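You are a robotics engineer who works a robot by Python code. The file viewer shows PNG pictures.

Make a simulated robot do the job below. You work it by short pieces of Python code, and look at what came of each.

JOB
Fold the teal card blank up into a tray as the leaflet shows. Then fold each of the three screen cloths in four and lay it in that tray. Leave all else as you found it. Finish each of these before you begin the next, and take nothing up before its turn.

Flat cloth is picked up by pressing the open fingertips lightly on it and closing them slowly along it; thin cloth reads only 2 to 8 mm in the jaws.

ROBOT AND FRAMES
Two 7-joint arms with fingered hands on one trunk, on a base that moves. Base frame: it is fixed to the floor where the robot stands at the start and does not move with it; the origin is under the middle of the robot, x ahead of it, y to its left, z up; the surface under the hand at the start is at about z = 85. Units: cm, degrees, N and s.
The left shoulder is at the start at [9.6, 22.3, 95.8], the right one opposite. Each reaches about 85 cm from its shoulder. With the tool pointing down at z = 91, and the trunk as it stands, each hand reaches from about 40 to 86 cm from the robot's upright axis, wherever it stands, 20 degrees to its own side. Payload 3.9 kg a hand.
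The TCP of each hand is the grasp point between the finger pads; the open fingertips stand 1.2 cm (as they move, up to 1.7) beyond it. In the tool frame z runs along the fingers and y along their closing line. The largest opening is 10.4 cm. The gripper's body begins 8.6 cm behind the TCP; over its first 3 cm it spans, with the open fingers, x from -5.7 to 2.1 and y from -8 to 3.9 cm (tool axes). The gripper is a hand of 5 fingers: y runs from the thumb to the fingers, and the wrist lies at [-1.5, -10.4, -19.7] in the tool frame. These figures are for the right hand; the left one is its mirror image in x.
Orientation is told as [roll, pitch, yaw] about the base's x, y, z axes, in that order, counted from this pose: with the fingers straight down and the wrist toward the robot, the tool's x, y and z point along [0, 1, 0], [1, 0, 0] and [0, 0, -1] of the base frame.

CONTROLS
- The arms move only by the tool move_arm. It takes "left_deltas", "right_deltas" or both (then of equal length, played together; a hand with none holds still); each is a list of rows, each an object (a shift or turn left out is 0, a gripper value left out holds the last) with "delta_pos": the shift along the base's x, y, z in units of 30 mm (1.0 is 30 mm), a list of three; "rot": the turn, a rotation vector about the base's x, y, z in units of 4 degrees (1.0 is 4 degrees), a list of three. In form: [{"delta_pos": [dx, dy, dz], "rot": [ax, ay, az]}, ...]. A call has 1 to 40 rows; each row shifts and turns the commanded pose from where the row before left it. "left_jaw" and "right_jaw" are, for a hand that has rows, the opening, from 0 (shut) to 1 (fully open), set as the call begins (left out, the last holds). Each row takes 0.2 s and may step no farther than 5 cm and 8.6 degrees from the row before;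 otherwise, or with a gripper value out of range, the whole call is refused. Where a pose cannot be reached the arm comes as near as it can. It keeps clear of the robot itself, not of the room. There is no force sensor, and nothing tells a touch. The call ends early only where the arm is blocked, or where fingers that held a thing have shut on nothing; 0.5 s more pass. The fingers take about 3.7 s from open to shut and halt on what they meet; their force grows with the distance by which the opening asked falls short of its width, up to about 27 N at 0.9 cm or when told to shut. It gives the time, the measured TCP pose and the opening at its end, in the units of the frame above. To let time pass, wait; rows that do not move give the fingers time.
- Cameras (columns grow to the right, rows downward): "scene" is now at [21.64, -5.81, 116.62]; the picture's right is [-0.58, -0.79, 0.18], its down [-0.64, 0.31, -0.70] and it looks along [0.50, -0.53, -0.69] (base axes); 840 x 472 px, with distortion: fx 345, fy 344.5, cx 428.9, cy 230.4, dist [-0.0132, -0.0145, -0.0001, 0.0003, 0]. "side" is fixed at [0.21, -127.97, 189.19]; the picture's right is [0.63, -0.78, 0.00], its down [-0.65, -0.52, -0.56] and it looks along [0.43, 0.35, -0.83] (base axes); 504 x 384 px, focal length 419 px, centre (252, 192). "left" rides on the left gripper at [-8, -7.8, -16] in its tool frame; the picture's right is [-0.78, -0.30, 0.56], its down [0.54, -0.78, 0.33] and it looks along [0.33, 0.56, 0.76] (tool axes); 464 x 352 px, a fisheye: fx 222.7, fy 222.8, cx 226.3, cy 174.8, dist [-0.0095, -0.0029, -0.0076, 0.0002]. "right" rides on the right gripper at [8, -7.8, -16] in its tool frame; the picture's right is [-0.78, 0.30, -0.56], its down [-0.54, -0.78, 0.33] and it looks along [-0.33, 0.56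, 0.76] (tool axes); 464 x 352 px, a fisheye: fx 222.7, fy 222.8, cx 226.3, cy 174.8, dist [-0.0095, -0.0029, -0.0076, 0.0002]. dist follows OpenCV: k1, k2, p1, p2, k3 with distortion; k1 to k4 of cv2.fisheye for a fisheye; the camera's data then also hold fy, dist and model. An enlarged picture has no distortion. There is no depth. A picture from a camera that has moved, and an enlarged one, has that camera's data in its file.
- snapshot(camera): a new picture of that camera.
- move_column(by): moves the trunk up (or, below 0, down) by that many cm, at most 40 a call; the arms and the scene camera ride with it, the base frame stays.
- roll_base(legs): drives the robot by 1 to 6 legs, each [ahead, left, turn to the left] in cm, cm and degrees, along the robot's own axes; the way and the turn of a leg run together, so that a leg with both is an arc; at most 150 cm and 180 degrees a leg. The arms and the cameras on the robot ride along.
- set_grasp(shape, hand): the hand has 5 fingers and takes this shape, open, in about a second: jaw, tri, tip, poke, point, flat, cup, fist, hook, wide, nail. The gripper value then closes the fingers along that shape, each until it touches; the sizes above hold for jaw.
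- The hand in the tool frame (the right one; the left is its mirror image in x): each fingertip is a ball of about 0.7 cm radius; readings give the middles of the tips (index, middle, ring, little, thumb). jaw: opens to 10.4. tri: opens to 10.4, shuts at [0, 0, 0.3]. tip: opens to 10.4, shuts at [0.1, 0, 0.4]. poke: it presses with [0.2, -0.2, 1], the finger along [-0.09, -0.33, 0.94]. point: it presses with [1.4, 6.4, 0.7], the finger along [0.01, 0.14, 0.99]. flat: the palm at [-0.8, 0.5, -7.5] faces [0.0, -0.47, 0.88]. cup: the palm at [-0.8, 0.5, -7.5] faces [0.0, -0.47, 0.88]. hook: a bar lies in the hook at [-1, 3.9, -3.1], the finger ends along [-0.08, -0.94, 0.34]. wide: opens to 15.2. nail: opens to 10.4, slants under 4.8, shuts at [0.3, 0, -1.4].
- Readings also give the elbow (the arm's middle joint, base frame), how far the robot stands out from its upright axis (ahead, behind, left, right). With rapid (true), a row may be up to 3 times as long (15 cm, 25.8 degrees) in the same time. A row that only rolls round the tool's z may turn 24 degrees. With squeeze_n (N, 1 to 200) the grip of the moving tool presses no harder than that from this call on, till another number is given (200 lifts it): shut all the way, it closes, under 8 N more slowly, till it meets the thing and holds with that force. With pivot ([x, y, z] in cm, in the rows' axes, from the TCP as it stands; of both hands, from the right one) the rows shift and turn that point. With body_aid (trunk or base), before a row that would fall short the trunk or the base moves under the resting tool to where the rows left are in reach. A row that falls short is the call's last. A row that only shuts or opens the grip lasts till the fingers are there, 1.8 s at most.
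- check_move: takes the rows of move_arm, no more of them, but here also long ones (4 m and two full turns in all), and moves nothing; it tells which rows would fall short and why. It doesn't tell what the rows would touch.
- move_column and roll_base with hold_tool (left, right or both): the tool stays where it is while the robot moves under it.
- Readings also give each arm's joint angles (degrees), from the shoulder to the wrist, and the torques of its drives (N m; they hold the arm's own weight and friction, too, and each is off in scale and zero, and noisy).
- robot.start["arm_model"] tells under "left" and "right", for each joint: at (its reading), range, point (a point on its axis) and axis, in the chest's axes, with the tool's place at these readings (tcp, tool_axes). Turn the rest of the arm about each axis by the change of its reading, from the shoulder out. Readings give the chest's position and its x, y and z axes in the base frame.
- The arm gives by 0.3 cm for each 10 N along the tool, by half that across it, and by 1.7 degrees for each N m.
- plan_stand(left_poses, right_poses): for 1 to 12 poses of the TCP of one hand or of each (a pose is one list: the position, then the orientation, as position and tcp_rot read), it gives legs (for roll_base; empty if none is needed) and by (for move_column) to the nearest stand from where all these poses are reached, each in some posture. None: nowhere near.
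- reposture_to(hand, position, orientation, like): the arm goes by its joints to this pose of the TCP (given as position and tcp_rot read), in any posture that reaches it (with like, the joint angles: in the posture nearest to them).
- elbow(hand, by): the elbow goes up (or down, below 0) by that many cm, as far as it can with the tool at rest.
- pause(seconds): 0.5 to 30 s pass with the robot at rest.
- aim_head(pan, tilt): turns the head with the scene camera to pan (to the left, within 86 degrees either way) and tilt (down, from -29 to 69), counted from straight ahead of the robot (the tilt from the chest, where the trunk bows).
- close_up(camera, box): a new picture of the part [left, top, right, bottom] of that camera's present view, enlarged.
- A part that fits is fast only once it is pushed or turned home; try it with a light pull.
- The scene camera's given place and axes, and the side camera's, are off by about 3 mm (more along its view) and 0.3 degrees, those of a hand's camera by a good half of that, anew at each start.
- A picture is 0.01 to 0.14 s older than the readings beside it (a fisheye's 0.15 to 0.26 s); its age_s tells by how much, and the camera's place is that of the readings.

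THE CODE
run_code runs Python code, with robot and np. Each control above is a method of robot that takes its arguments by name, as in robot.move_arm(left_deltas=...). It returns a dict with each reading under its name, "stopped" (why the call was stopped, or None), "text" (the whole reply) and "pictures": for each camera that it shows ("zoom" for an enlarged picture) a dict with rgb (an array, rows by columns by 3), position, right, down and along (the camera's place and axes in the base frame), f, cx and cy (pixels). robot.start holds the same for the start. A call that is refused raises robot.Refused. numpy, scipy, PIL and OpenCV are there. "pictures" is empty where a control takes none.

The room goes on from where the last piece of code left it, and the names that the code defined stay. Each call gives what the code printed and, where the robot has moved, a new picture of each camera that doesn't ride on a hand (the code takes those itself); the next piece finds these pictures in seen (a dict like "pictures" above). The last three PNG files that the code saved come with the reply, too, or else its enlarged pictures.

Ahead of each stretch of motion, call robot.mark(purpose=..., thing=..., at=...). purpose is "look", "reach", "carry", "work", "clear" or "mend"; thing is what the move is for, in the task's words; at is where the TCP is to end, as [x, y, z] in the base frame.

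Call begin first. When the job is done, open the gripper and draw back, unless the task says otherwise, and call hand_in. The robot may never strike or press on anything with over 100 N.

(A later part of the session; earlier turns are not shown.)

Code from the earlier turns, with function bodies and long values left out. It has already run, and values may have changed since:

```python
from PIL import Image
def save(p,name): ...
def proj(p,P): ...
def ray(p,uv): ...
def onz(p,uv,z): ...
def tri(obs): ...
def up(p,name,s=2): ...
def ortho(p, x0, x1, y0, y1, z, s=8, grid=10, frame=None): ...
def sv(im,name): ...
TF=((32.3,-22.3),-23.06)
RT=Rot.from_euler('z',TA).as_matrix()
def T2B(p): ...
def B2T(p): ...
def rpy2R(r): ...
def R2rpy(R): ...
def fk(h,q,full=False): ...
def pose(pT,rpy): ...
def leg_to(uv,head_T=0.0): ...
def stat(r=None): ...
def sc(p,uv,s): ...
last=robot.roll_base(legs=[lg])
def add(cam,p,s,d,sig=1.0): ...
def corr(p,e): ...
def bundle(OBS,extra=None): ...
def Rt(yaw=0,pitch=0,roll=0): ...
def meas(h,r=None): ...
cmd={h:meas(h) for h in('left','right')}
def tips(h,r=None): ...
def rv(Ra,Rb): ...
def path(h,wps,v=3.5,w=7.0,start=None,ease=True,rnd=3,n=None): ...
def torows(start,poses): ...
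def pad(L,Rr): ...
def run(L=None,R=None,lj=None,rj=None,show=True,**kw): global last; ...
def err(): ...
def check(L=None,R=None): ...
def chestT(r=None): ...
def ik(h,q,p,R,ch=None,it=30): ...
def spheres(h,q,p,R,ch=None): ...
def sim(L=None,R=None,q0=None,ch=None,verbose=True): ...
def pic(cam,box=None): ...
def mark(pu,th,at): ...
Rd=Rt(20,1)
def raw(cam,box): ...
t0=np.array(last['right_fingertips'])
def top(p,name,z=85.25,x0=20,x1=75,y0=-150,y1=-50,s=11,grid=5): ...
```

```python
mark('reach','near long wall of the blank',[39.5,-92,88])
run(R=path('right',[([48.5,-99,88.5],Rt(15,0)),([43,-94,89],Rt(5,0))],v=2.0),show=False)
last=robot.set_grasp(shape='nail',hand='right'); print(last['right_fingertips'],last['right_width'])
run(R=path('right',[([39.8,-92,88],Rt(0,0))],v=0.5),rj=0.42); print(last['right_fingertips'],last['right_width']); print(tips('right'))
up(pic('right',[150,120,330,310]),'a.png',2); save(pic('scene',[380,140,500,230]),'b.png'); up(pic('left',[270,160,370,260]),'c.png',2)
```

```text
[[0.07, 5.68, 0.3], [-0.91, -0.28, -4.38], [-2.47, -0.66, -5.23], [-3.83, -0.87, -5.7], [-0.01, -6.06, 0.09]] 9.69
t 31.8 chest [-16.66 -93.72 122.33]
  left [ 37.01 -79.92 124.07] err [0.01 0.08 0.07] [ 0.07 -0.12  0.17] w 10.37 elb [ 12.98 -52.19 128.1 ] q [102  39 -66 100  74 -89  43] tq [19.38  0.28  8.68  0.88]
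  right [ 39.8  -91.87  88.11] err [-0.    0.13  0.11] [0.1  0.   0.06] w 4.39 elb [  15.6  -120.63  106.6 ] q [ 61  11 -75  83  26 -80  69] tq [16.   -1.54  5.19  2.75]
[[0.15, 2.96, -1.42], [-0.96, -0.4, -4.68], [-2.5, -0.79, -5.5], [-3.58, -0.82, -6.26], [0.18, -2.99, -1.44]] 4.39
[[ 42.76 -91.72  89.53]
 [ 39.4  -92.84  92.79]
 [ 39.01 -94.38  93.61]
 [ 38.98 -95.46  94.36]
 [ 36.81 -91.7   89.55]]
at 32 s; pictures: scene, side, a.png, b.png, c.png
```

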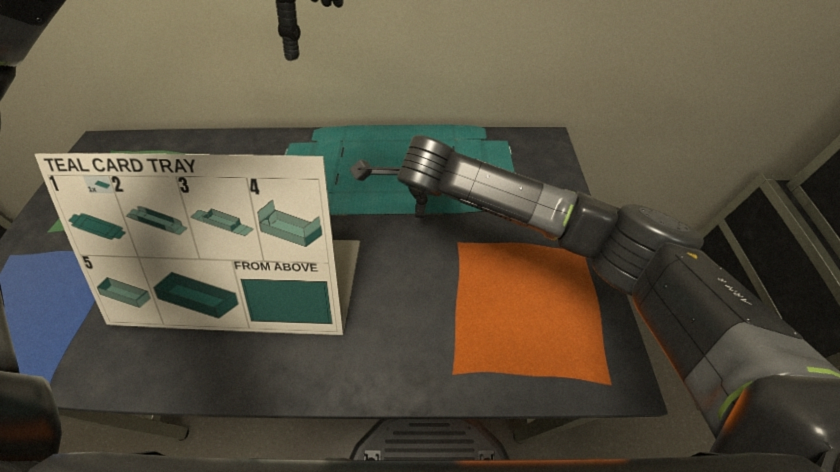

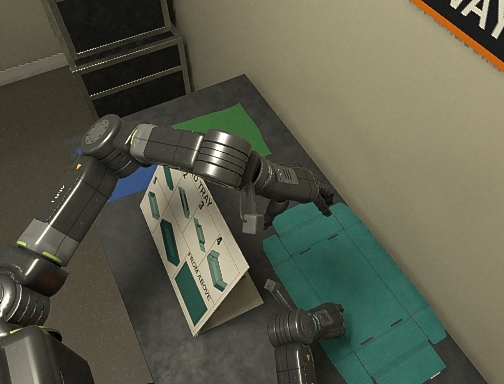

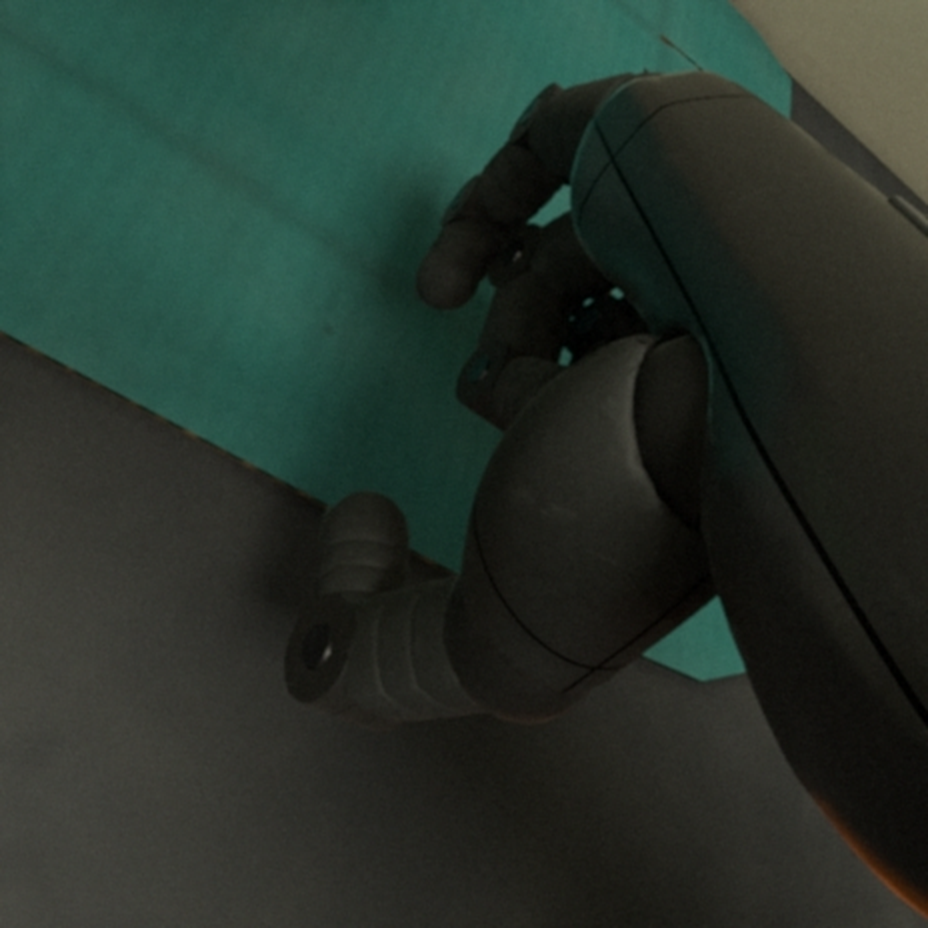

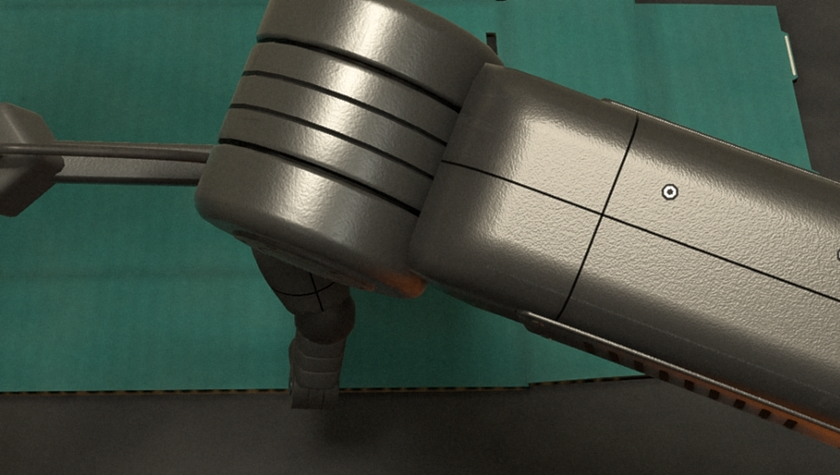

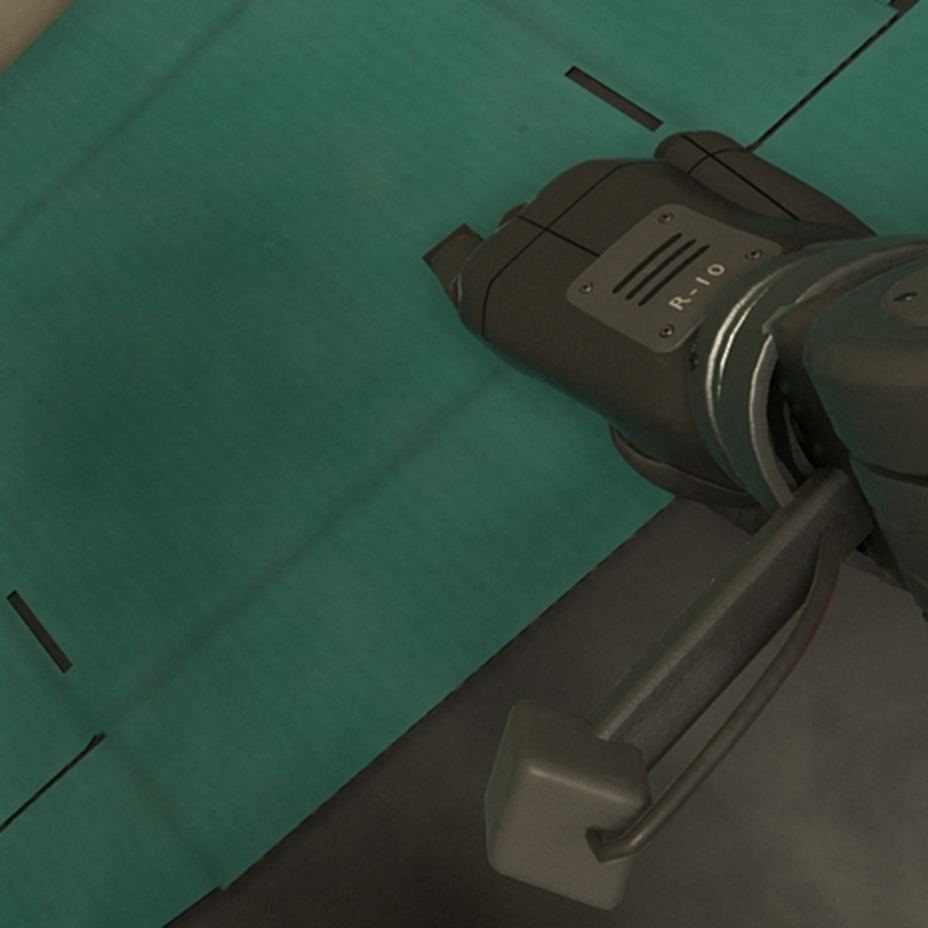

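```python
def tealmask(rgb):
    a=np.asarray(rgb).astype(float); return (a[...,1]-a[...,0])/(a[...,1]+a[...,0]+10)
p=pic('right'); im=ortho(p,34,44,-92,-80,85.25,s=20,frame=TF,grid=0); m=tealmask(im)
for c in (20,80,140,200):
    col=m[:,c-5:c+5].mean(1); i=np.where(col<0.5*(col[:30].mean()+col[-30:].mean()))[0][0]; print('v',-80-c/20,'edge u',44-i/20)
Rn=Rt(0,4)
def tcp_for(tool_pt,world,R): return np.array(world,float)-R@np.array(tool_pt,float)
TH=[0.18,-2.99,-1.44]
g=tcp_for(TH,[37.2,-92,85.85],Rn); print(g)
run(R=path('right',[(g+[0,0,0.8],Rn,1.2),(g,Rn,0.4)],rnd=2)); print(tips('right')[[0,4]],last['right_fingertips'])
up(pic('right',[180,190,270,280]),'a.png',2)
```

```text
v -81.0 edge u 38.3
v -84.0 edge u 38.35
v -87.0 edge u 38.35
v -90.0 edge u 38.4
[ 40.28 -92.18  84.62]
t 33.2 chest [-16.66 -93.72 122.33]
  left [ 37.02 -79.91 124.06] err [0.02 0.09 0.06] [ 0.07 -0.12  0.17] w 10.37 elb [ 12.98 -52.19 128.1 ] q [102  39 -66 100  74 -89  43] tq [19.46 -0.14  8.68  0.12]
  right [ 40.29 -92.06  84.77] err [0.01 0.12 0.15] [-0.1  -0.    0.05] w 4.39 elb [  14.61 -120.61  104.9 ] q [ 57  11 -77  81  18 -75  71] tq [15.65 -1.52  5.24  3.23]
[[ 43.14 -91.91  86.39]
 [ 37.21 -91.89  86.  ]] [[0.15, 2.96, -1.42], [-0.96, -0.4, -4.68], [-2.5, -0.79, -5.5], [-3.58, -0.82, -6.26], [0.18, -2.99, -1.44]]
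at 33 s; pictures: scene, side, a.png
```

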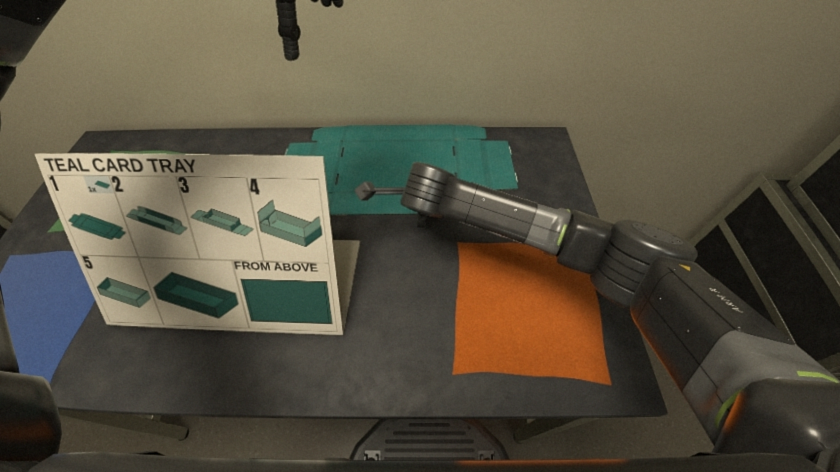

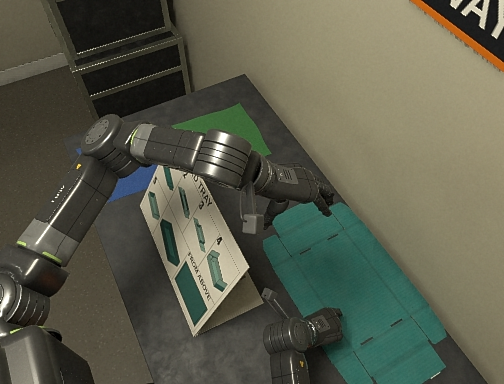

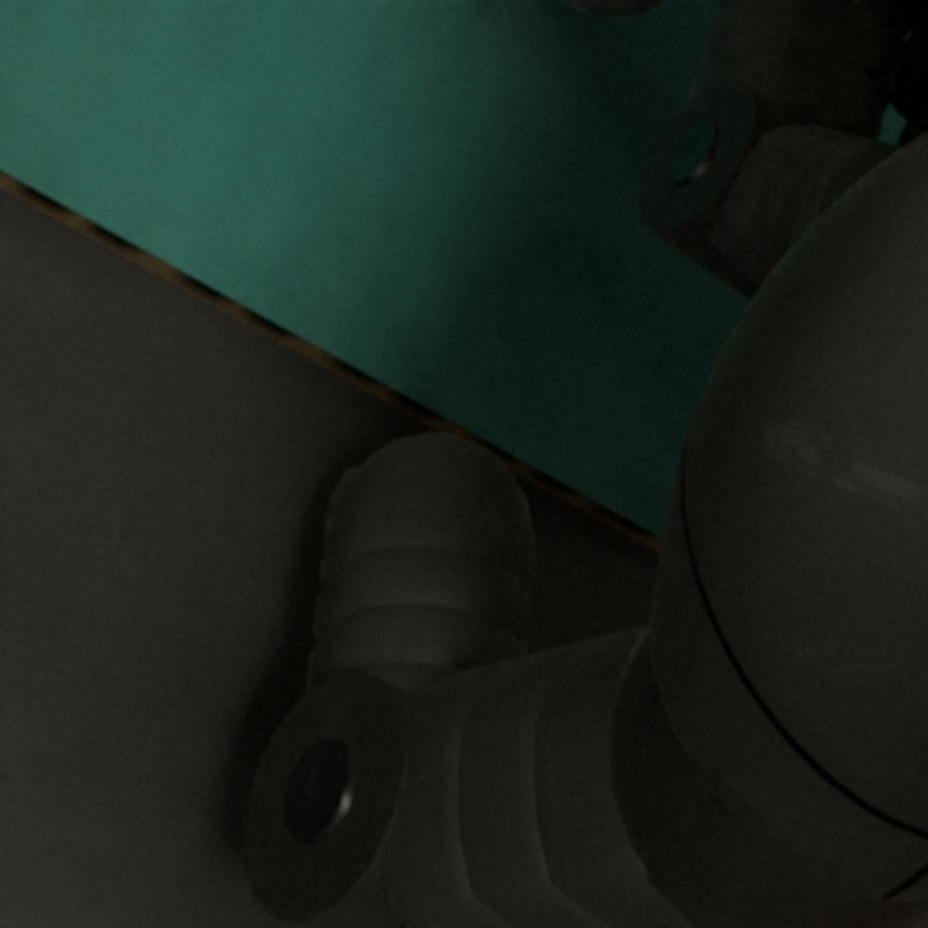

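```python
run(R=path('right',[(g+[0,0,-0.22],Rn,0.2)],rnd=1)); print(tips('right')[[0,4]],last['right_fingertips'])
mark('reach','near long wall of the blank',g+[0.8,0,-0.22])
run(R=path('right',[(g+[0.8,0,-0.22],Rn,0.12)],rnd=1),rj=0.12,squeeze_n=5); print(tips('right')[[0,4]],last['right_fingertips'])
up(pic('right',[150,140,290,280]),'a.png',2); top(pic('side'),'b.png')
```

```text
t 33.8 chest [-16.66 -93.72 122.32]
  left [ 37.02 -79.91 124.06] err [0.02 0.09 0.06] [ 0.07 -0.12  0.17] w 10.37 elb [ 12.98 -52.19 128.1 ] q [102  39 -66 100  74 -89  43] tq [19.14 -0.27  8.56  0.25]
  right [ 40.29 -92.08  84.53] err [0.   0.1  0.13] [-0.1  -0.    0.05] w 4.39 elb [  14.52 -120.65  104.8 ] q [ 57  11 -77  81  18 -74  72] tq [15.66 -1.79  5.09  3.2 ]
[[ 43.14 -91.92  86.15]
 [ 37.2  -91.9   85.76]] [[0.15, 2.96, -1.42], [-0.96, -0.4, -4.68], [-2.5, -0.79, -5.5], [-3.58, -0.82, -6.26], [0.18, -2.99, -1.44]]
t 35.7 chest [-16.65 -93.72 122.33]
  left [ 37.02 -79.91 124.06] err [0.02 0.09 0.06] [ 0.07 -0.12  0.17] w 10.37 elb [ 12.98 -52.19 128.1 ] q [102  39 -66 100  74 -89  43] tq [19.3  -0.11  8.63  0.38]
  right [ 41.11 -91.93  84.59] err [0.03 0.25 0.19] [-0.1  -0.    0.05] w 1.21 elb [  14.73 -120.13  105.  ] q [ 58  10 -77  79  19 -73  71] tq [16.28 -1.04  5.14  3.58]
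[[ 41.93 -91.51  86.1 ]
 [ 39.51 -91.75  86.1 ]] [[0.42, 0.92, -1.45], [-0.88, -0.44, -5.12], [-2.47, -0.73, -5.82], [-3.67, -0.82, -6.47], [0.18, -1.49, -1.62]]
at 36 s; pictures: scene, side, a.png, b.png
```

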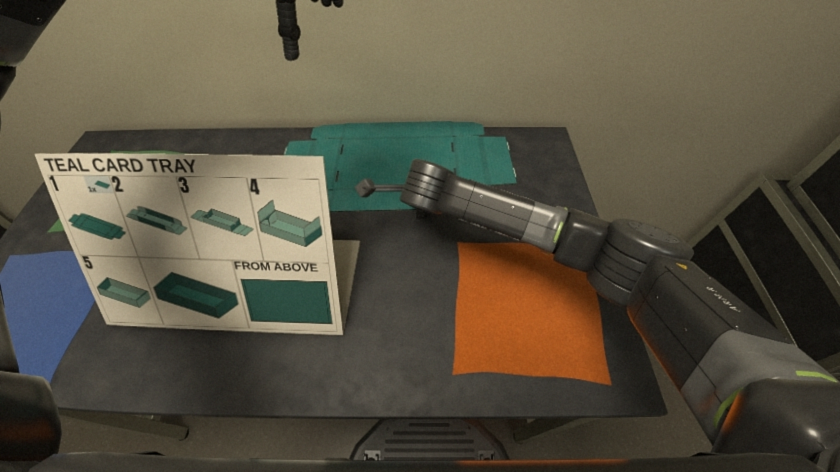

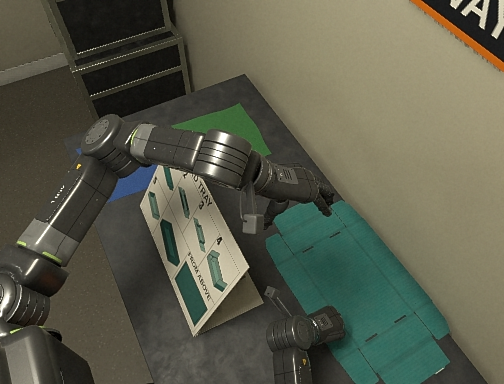

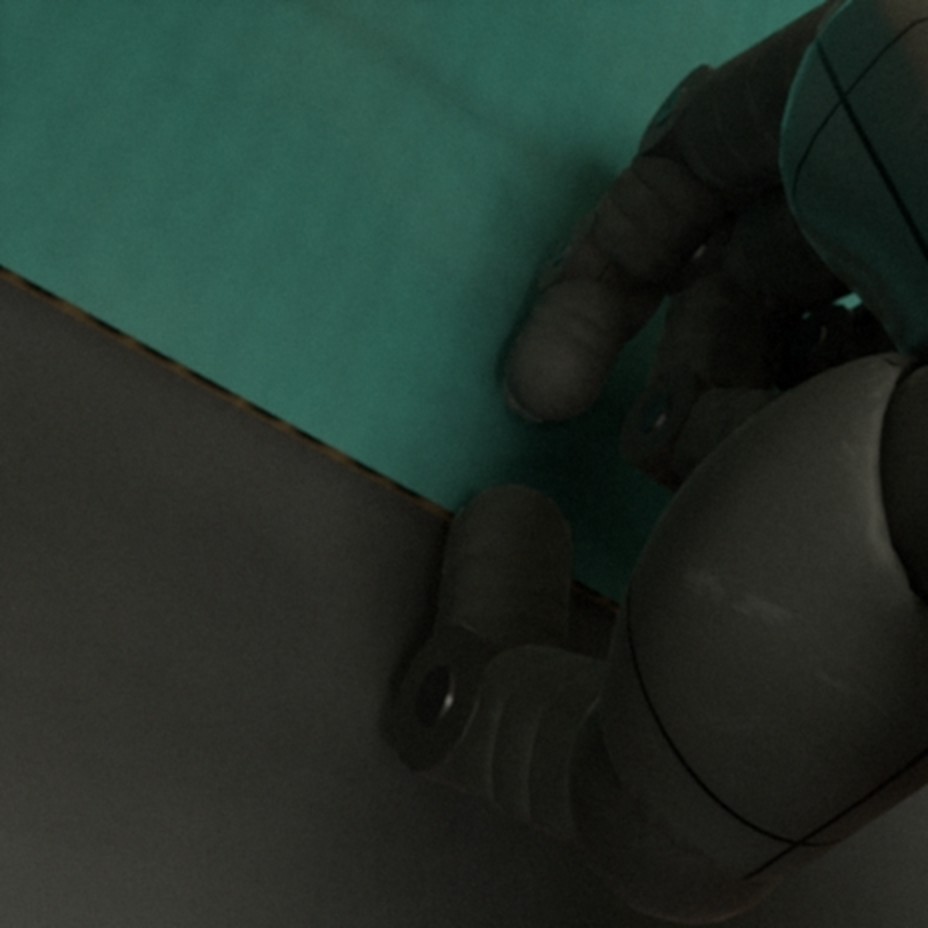

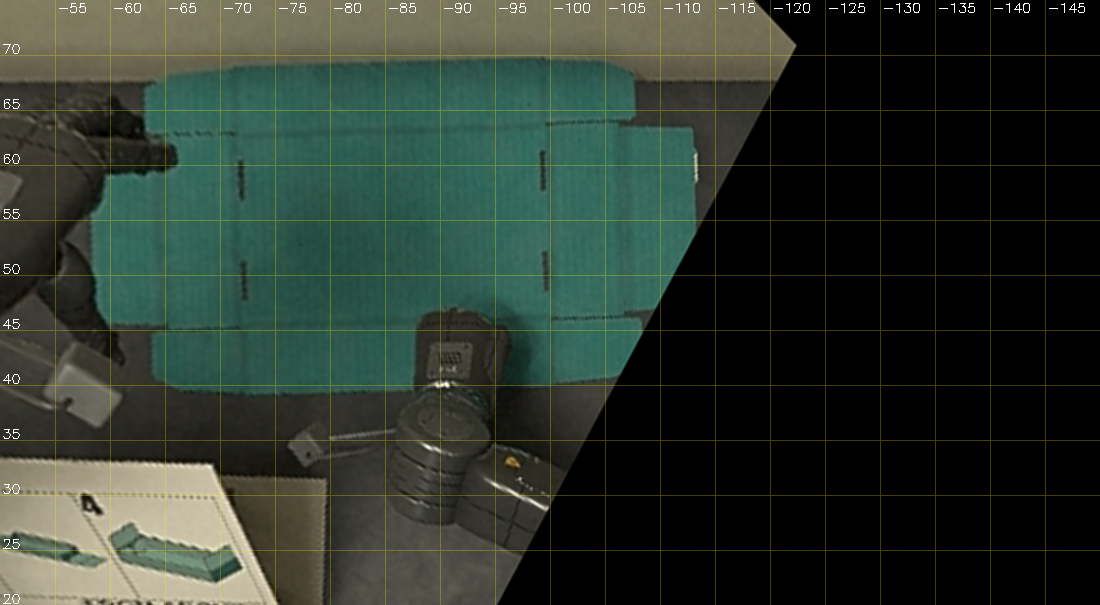

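```python
def totool(h,p,uv,axis,val):
    P,R=meas(h); o=R.T@(B2T(p['position'])-P); d=R.T@(RT.T@ray(p,uv)[0]); return o+d*(val-o[axis])/d[axis]
p=pic('right',[150,140,290,280])
for nm,uv,x in(('ip',(436,694),1.3),('tip',(508,547),0.18),('dip',(553,268),1.2),('pip',(674,116),1.2),('itip',(555,372),0.42)): print(nm,totool('right',*sc(p,uv,2),0,x))
def bright(p,name,s=2,g=0.55):
    a=np.asarray(p['rgb']).astype(float)/255; a=(np.clip(a*1.6,0,1)**g*255).astype(np.uint8); im=Image.fromarray(a); im.resize((int(im.width*s),int(im.height*s)),Image.LANCZOS).save(name)
bright(pic('right',[200,175,270,255]),'a.png'); bright(pic('scene',[385,175,465,225]),'b.png',1.3); bright(pic('scene',[430,105,520,155]),'c.png',1.3)
```

```text
ip [ 1.3  -4.02 -2.76]
tip [ 0.18 -1.47 -1.23]
dip [ 1.2   2.29 -1.78]
pip [ 1.2   4.2  -3.76]
itip [ 0.42  1.11 -1.38]
at 36 s; pictures: a.png, b.png, c.png
```

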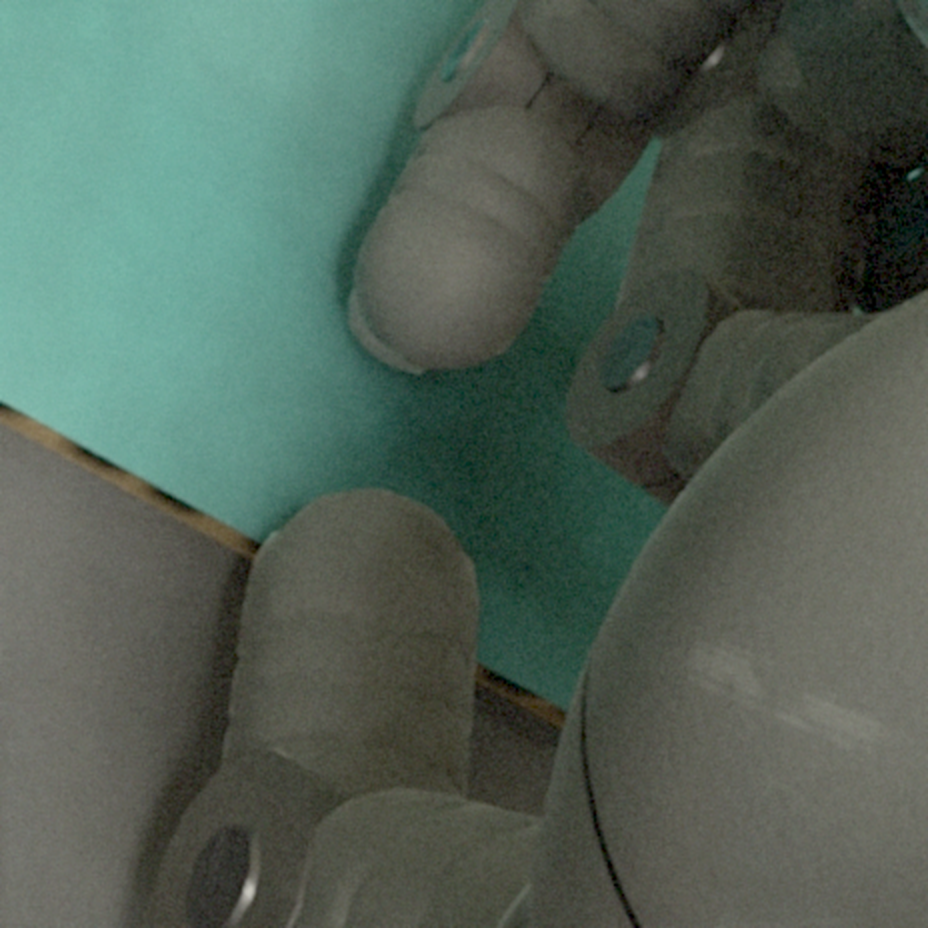

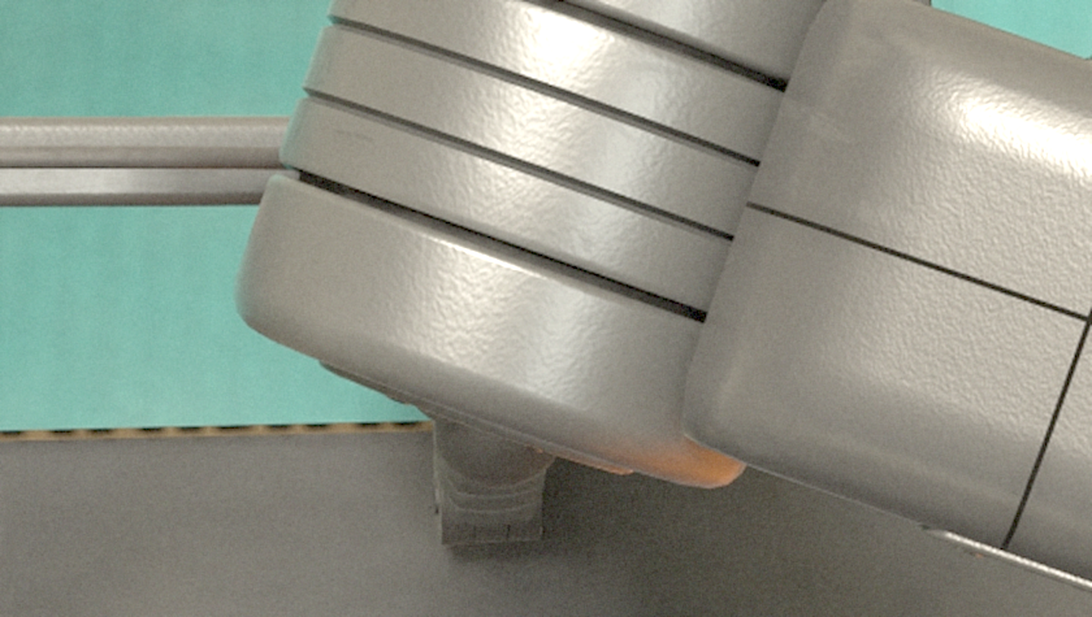

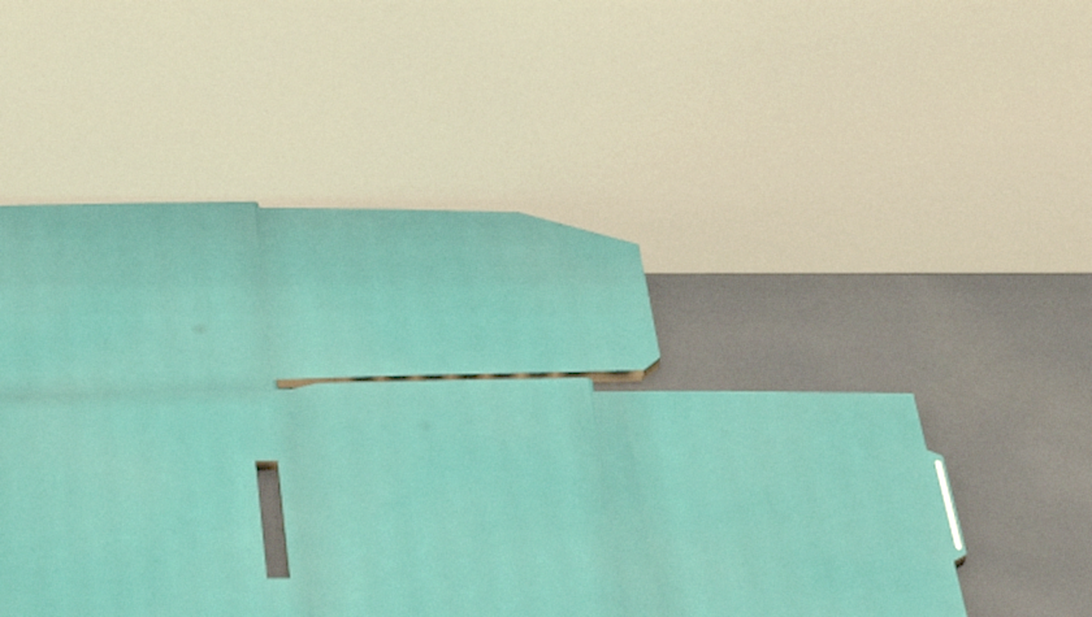

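```python
mark('mend','near long wall of the blank',[43.5,-92,84.3])
Rn=Rt(0,9)
g=tcp_for(TH,[38.2,-92,85.9],Rn)
run(R=path('right',[(g,Rn,0.2)],rnd=1,w=1.0),rj=0.42,show=False); print(tips('right')[[0,4]],last['right_width'])
run(R=path('right',[(g+[0.2,0,-0.6],Rn,0.25)],rnd=1)); print(tips('right')[[0,4]],last['right_fingertips'])
bright(pic('right',[180,190,270,280]),'a.png')
```

```text
[[ 43.93 -91.87  86.86]
 [ 38.22 -91.96  86.1 ]] 4.27
t 38.1 chest [-16.72 -93.73 122.33]
  left [ 36.98 -79.91 124.08] err [-0.02  0.09  0.08] [ 0.07 -0.12  0.17] w 10.37 elb [ 12.98 -52.19 128.1 ] q [102  39 -66 100  74 -89  43] tq [18.35  0.08  8.68  0.42]
  right [ 41.58 -91.94  84.71] err [0.01 0.24 0.36] [0.2  0.   0.09] w 4.28 elb [  14.26 -120.55  104.4 ] q [ 56  11 -78  81  12 -72  74] tq [14.85 -1.31  4.6   2.36]
[[ 44.18 -91.82  86.55]
 [ 38.47 -91.9   85.75]] [[0.12, 2.85, -1.41], [-0.99, -0.45, -4.69], [-2.51, -0.65, -5.63], [-3.69, -0.76, -6.2], [0.05, -2.91, -1.51]]
at 38 s; pictures: scene, side, a.png
```

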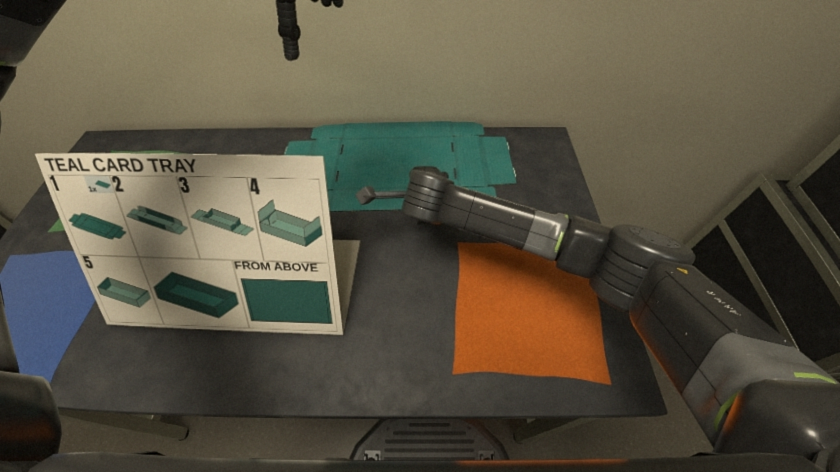

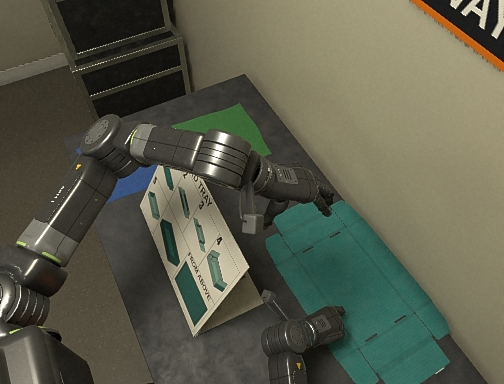

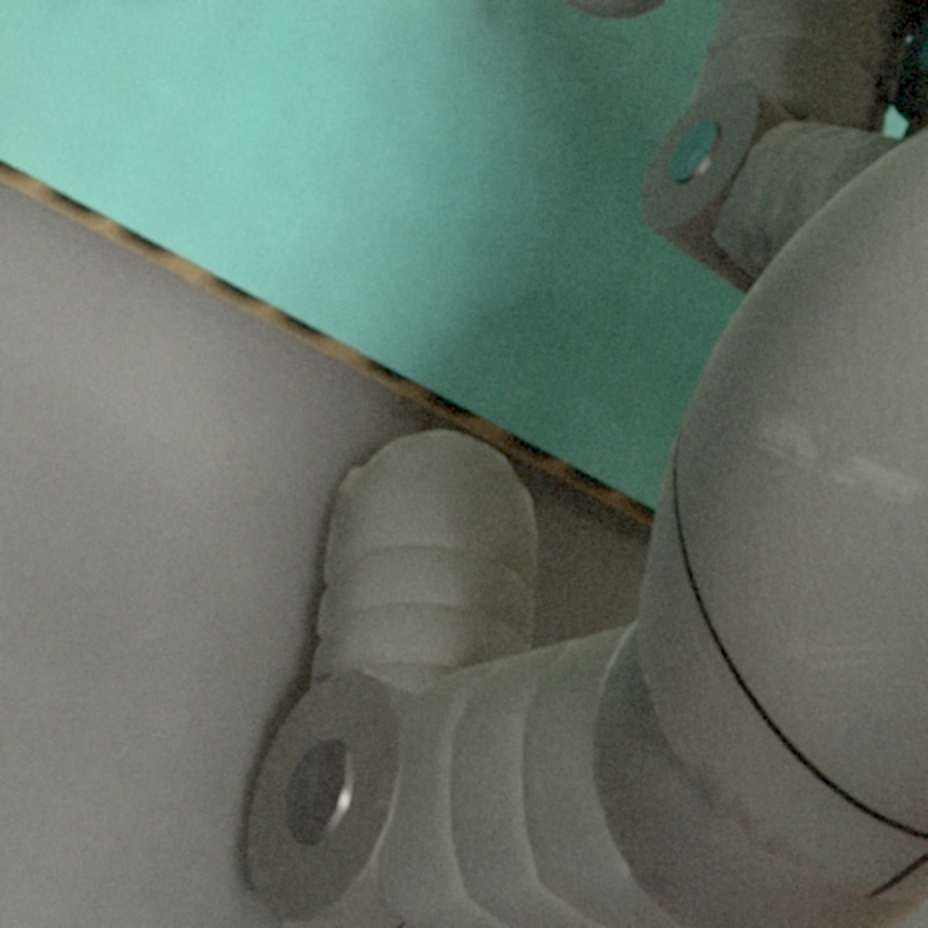

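```python
run(R=path('right',[(cmd['right'][0]+[1.8,0,0],Rn,0.3)],rnd=1)); print(tips('right')[[0,4]],last['right_fingertips'])
bright(pic('right',[170,180,270,280]),'a.png'); top(pic('side'),'b.png')
```

```text
t 39.8 chest [-16.99 -93.71 122.27]
  left [ 36.73 -79.9  124.16] err [-0.27  0.1   0.16] [ 0.04 -0.22  0.17] w 10.37 elb [ 12.98 -52.19 128.1 ] q [102  39 -66 100  74 -89  43] tq [18.67  0.04  8.93  0.12]
  right [ 42.87 -91.69  84.8 ] err [-0.51  0.49  0.45] [0.3  0.3  0.31] w 4.56 elb [  14.84 -119.87  105.1 ] q [ 58  10 -78  76  15 -69  73] tq [16.85  1.45  5.32 -0.15]
[[ 45.48 -91.57  86.63]
 [ 39.51 -91.51  85.78]] [[0.12, 2.85, -1.41], [-0.99, -0.45, -4.69], [-2.51, -0.65, -5.63], [-3.69, -0.76, -6.2], [0.21, -3.17, -1.48]]
at 40 s; pictures: scene, side, a.png, b.png
```

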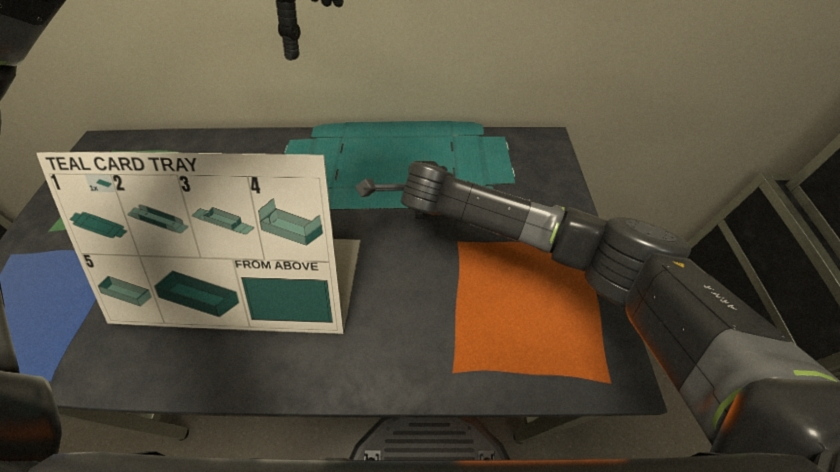

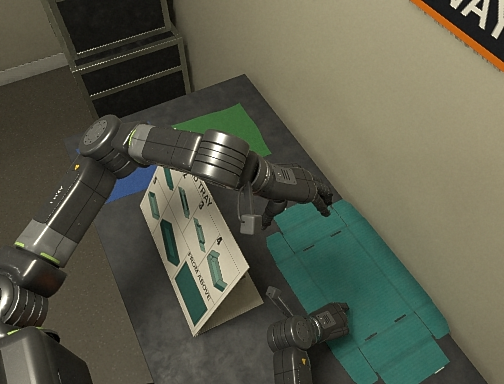

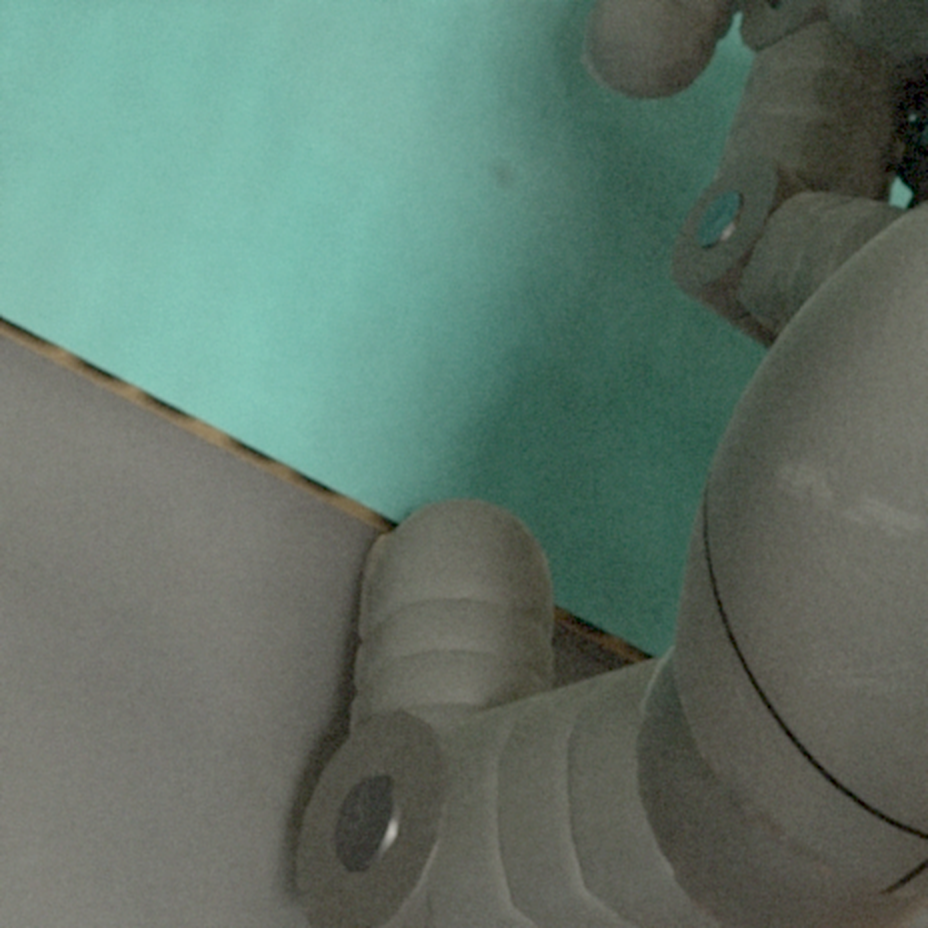

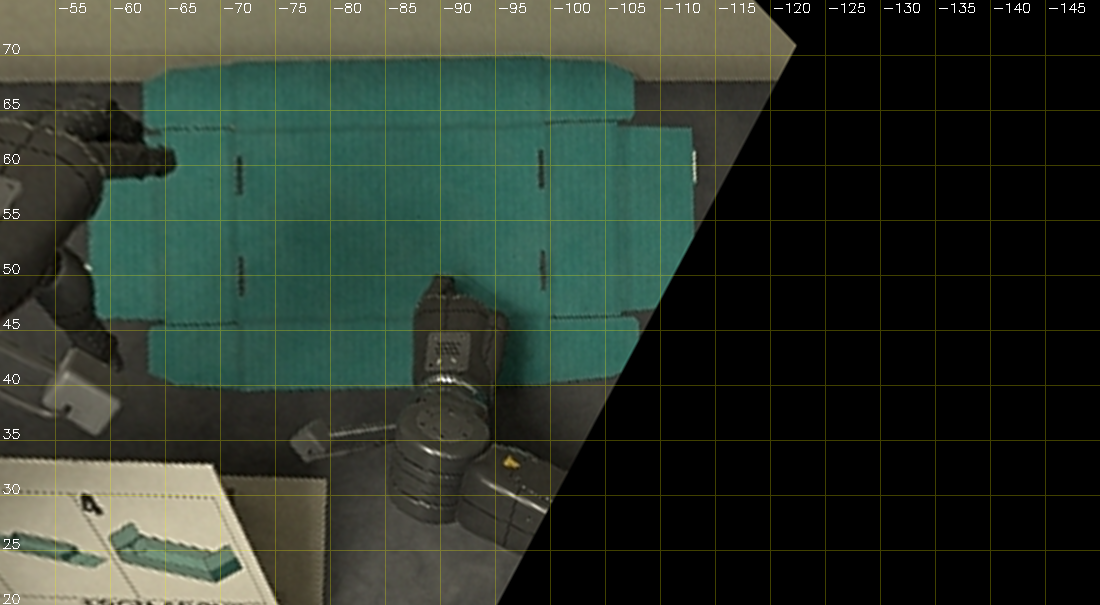

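```python
mark('work','near long wall of the blank',cmd['right'][0]+[0,0,1.8])
run(R=path('right',[(cmd['right'][0]+[-0.1,0,0.5],Rn,0.2),(cmd['right'][0]+[0.0,0,1.7],Rn,0.25)],rnd=1)); print(tips('right')[[0,4]],last['right_fingertips'])
bright(pic('right',[130,140,290,290]),'a.png'); top(pic('side'),'b.png'); save(pic('scene',[300,110,520,240]),'c.png')
```

```text
t 42.0 chest [-16.97 -93.64 122.27]
  left [ 36.75 -79.88 124.16] err [-0.25  0.12  0.16] [ 0.04 -0.22  0.17] w 10.37 elb [ 13.02 -52.28 128.1 ] q [102  39 -66 100  74 -89  43] tq [19.17 -0.34  8.62  0.59]
  right [ 42.64 -91.47  86.1 ] err [-0.73  0.71  0.05] [0.39 0.3  0.22] w 4.35 elb [  15.1  -119.97  105.4 ] q [ 59  10 -77  78  15 -71  72] tq [21.98  3.44  7.87 -1.04]
[[ 45.25 -91.35  87.93]
 [ 39.51 -91.44  87.17]] [[0.12, 2.85, -1.41], [-0.99, -0.45, -4.69], [-2.51, -0.65, -5.63], [-3.69, -0.76, -6.2], [0.04, -2.94, -1.53]]
at 42 s; pictures: scene, side, a.png, b.png, c.png
```

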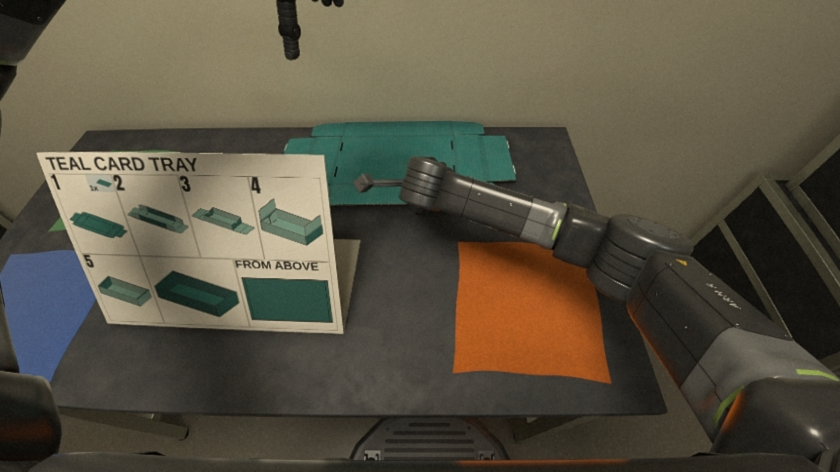

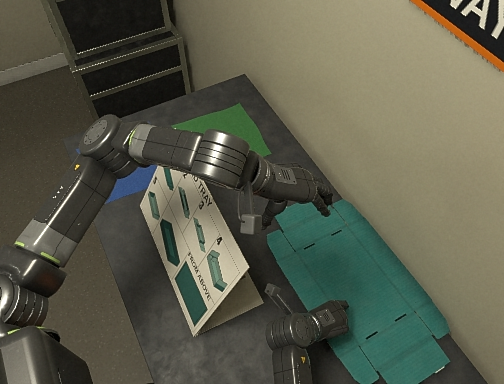

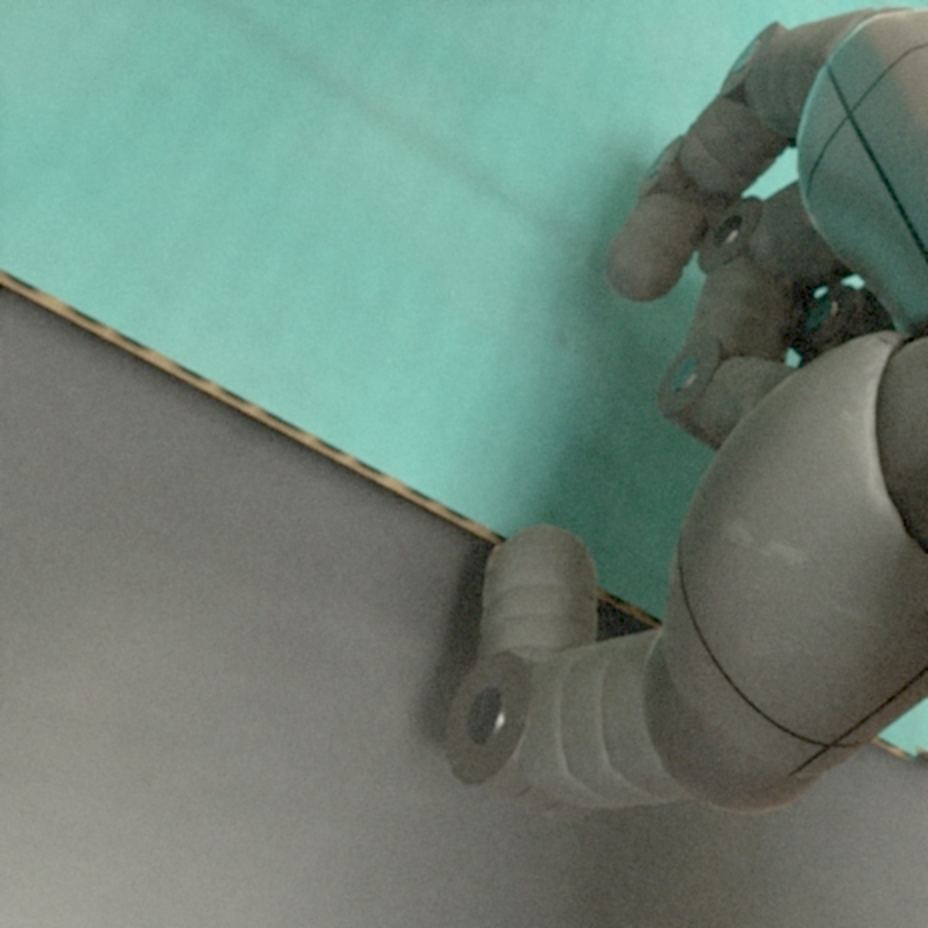

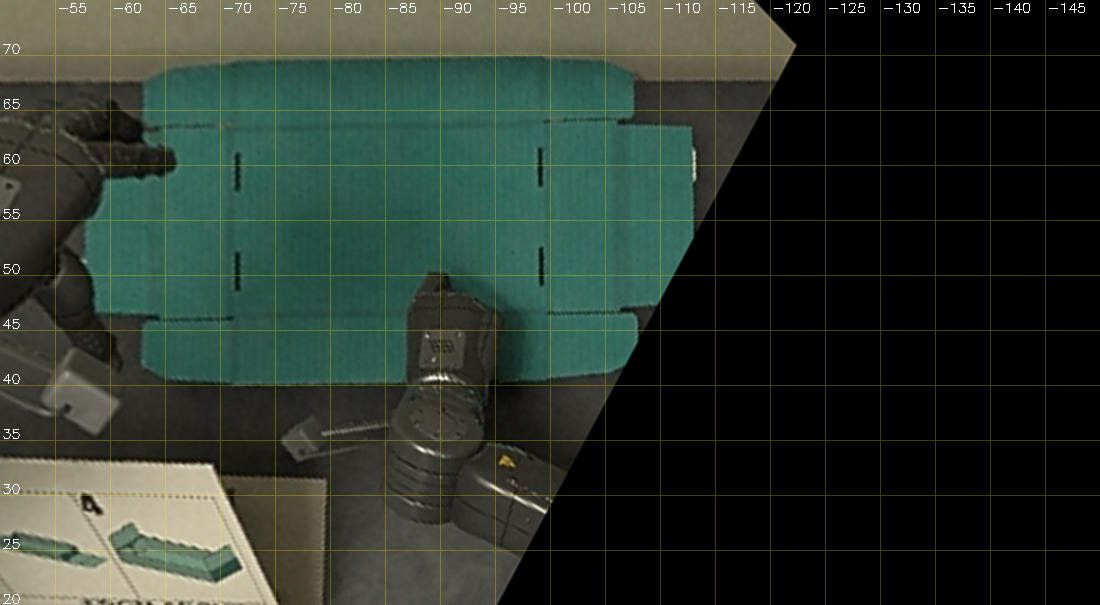

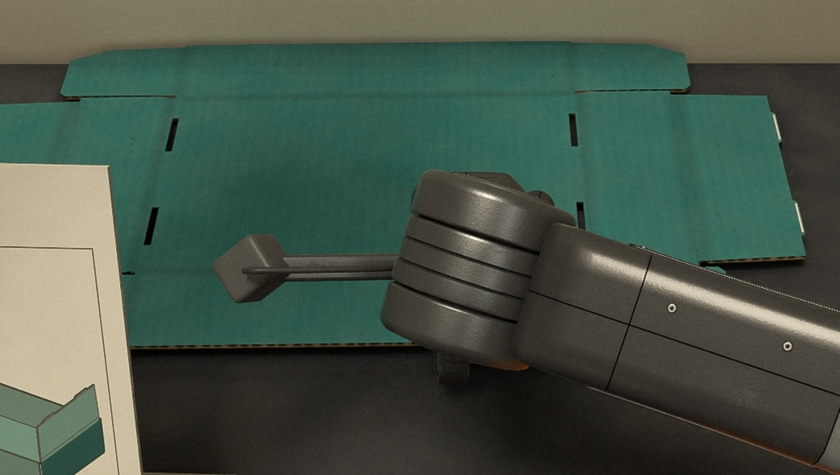

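```python
Ct=np.array([0.04,-2.6,-0.82]); H=np.array([46.05,85.25])
def wallpt(th,r=6.05,d=0.15):
    t=np.radians(th); return np.array([H[0]-r*np.cos(t)-d*np.sin(t),H[1]+r*np.sin(t)-d*np.cos(t)])
vC=(cmd['right'][0]+cmd['right'][1]@Ct)[1]; print('cmd C',cmd['right'][0]+cmd['right'][1]@Ct,'meas',meas('right')[0]+meas('right')[1]@Ct)
wps=[]
for th,pre in((14,0.55),(22,0.5),(30,0.45),(38,0.4),(46,0.4)):
    c=wallpt(th); t=np.radians(th)
    for pit in np.arange(9,-26,-0.5):
        R=Rt(0,pit); p=tcp_for(Ct,[c[0],vC,c[1]],R); cl=[]
        for q,r in(([0.12,2.85,-1.41],0.8),([0.12,4.3,-1.9],0.85),([0.1,5.9,-4.0],1.0)):
            x=p+R@q; cl+=[x[2]-H[1]-r,(x[0]-H[0])*np.sin(t)+(x[2]-H[1])*np.cos(t)-r if x[0]<H[0]+1 else 9]
        if min(cl)<0.15: break
    print(th,pit,c,np.array(cl))
    wps.append((p+pre*np.array([np.cos(t),0,-np.sin(t)]),R,0.35))
pr=path('right',wps,w=2.5,rnd=2); sim(R=pr)
run(R=pr); print(tips('right')[[0,4]],last['right_fingertips'])
bright(pic('right',[100,110,290,300]),'a.png'); save(pic('scene',[300,110,520,240]),'c.png')
```

```text
cmd C [ 40.68 -92.14  86.45] meas [ 39.95 -91.44  86.52]
14 -9.0 [40.14 86.57] [0.25 0.11 0.46 9.   2.13 9.  ]
22 -17.0 [40.38 87.38] [0.3  0.11 0.29 9.   1.68 9.  ]
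30 -25.0 [40.74 88.15] [0.33 0.11 0.11 9.   1.18 9.  ]
38 -25.5 [41.19 88.86] [0.99 0.81 0.76 9.   1.82 9.  ]
46 -25.5 [41.74 89.5 ] [1.63 1.51 1.4  9.   2.46 9.  ]
20 rows {'right -ikerr': (-0.0, 19, ''), 'right elbowbend': (32.6, 19, ''), 'right limit': (16.3, 19, 2), 'right leaflet': (5.0, 0, 'cam'), 'right wall': (18.2, 19, 'palm'), 'right table': (6.9, 7, 'palm'), 'arms': (20.3, 19, ('palm', 'wrist'))}
   right end q [ 71  -7 -66  33  51 -78  37] elbow [  17.73 -110.07  112.39]
t 46.3 chest [-16.6  -93.68 122.31]
  left [ 36.98 -79.89 124.08] err [-0.02  0.11  0.08] [ 0.07 -0.12  0.17] w 10.37 elb [ 12.98 -52.19 128.1 ] q [102  39 -66 100  74 -89  43] tq [18.95 -0.08  8.17  0.41]
  right [ 44.1  -92.    87.47] err [0.09 0.18 0.12] [-0.27 -0.1  -0.11] w 4.42 elb [  18.51 -111.13  114.  ] q [ 75  -5 -80  34  64 -75  41] tq [19.55 -0.91  2.91  1.74]
[[ 47.28 -91.88  87.52]
 [ 42.1  -91.94  90.11]] [[0.12, 2.85, -1.41], [-0.99, -0.45, -4.69], [-2.51, -0.65, -5.63], [-3.69, -0.76, -6.2], [0.04, -2.94, -1.53]]
at 46 s; pictures: scene, side, a.png, c.png
```

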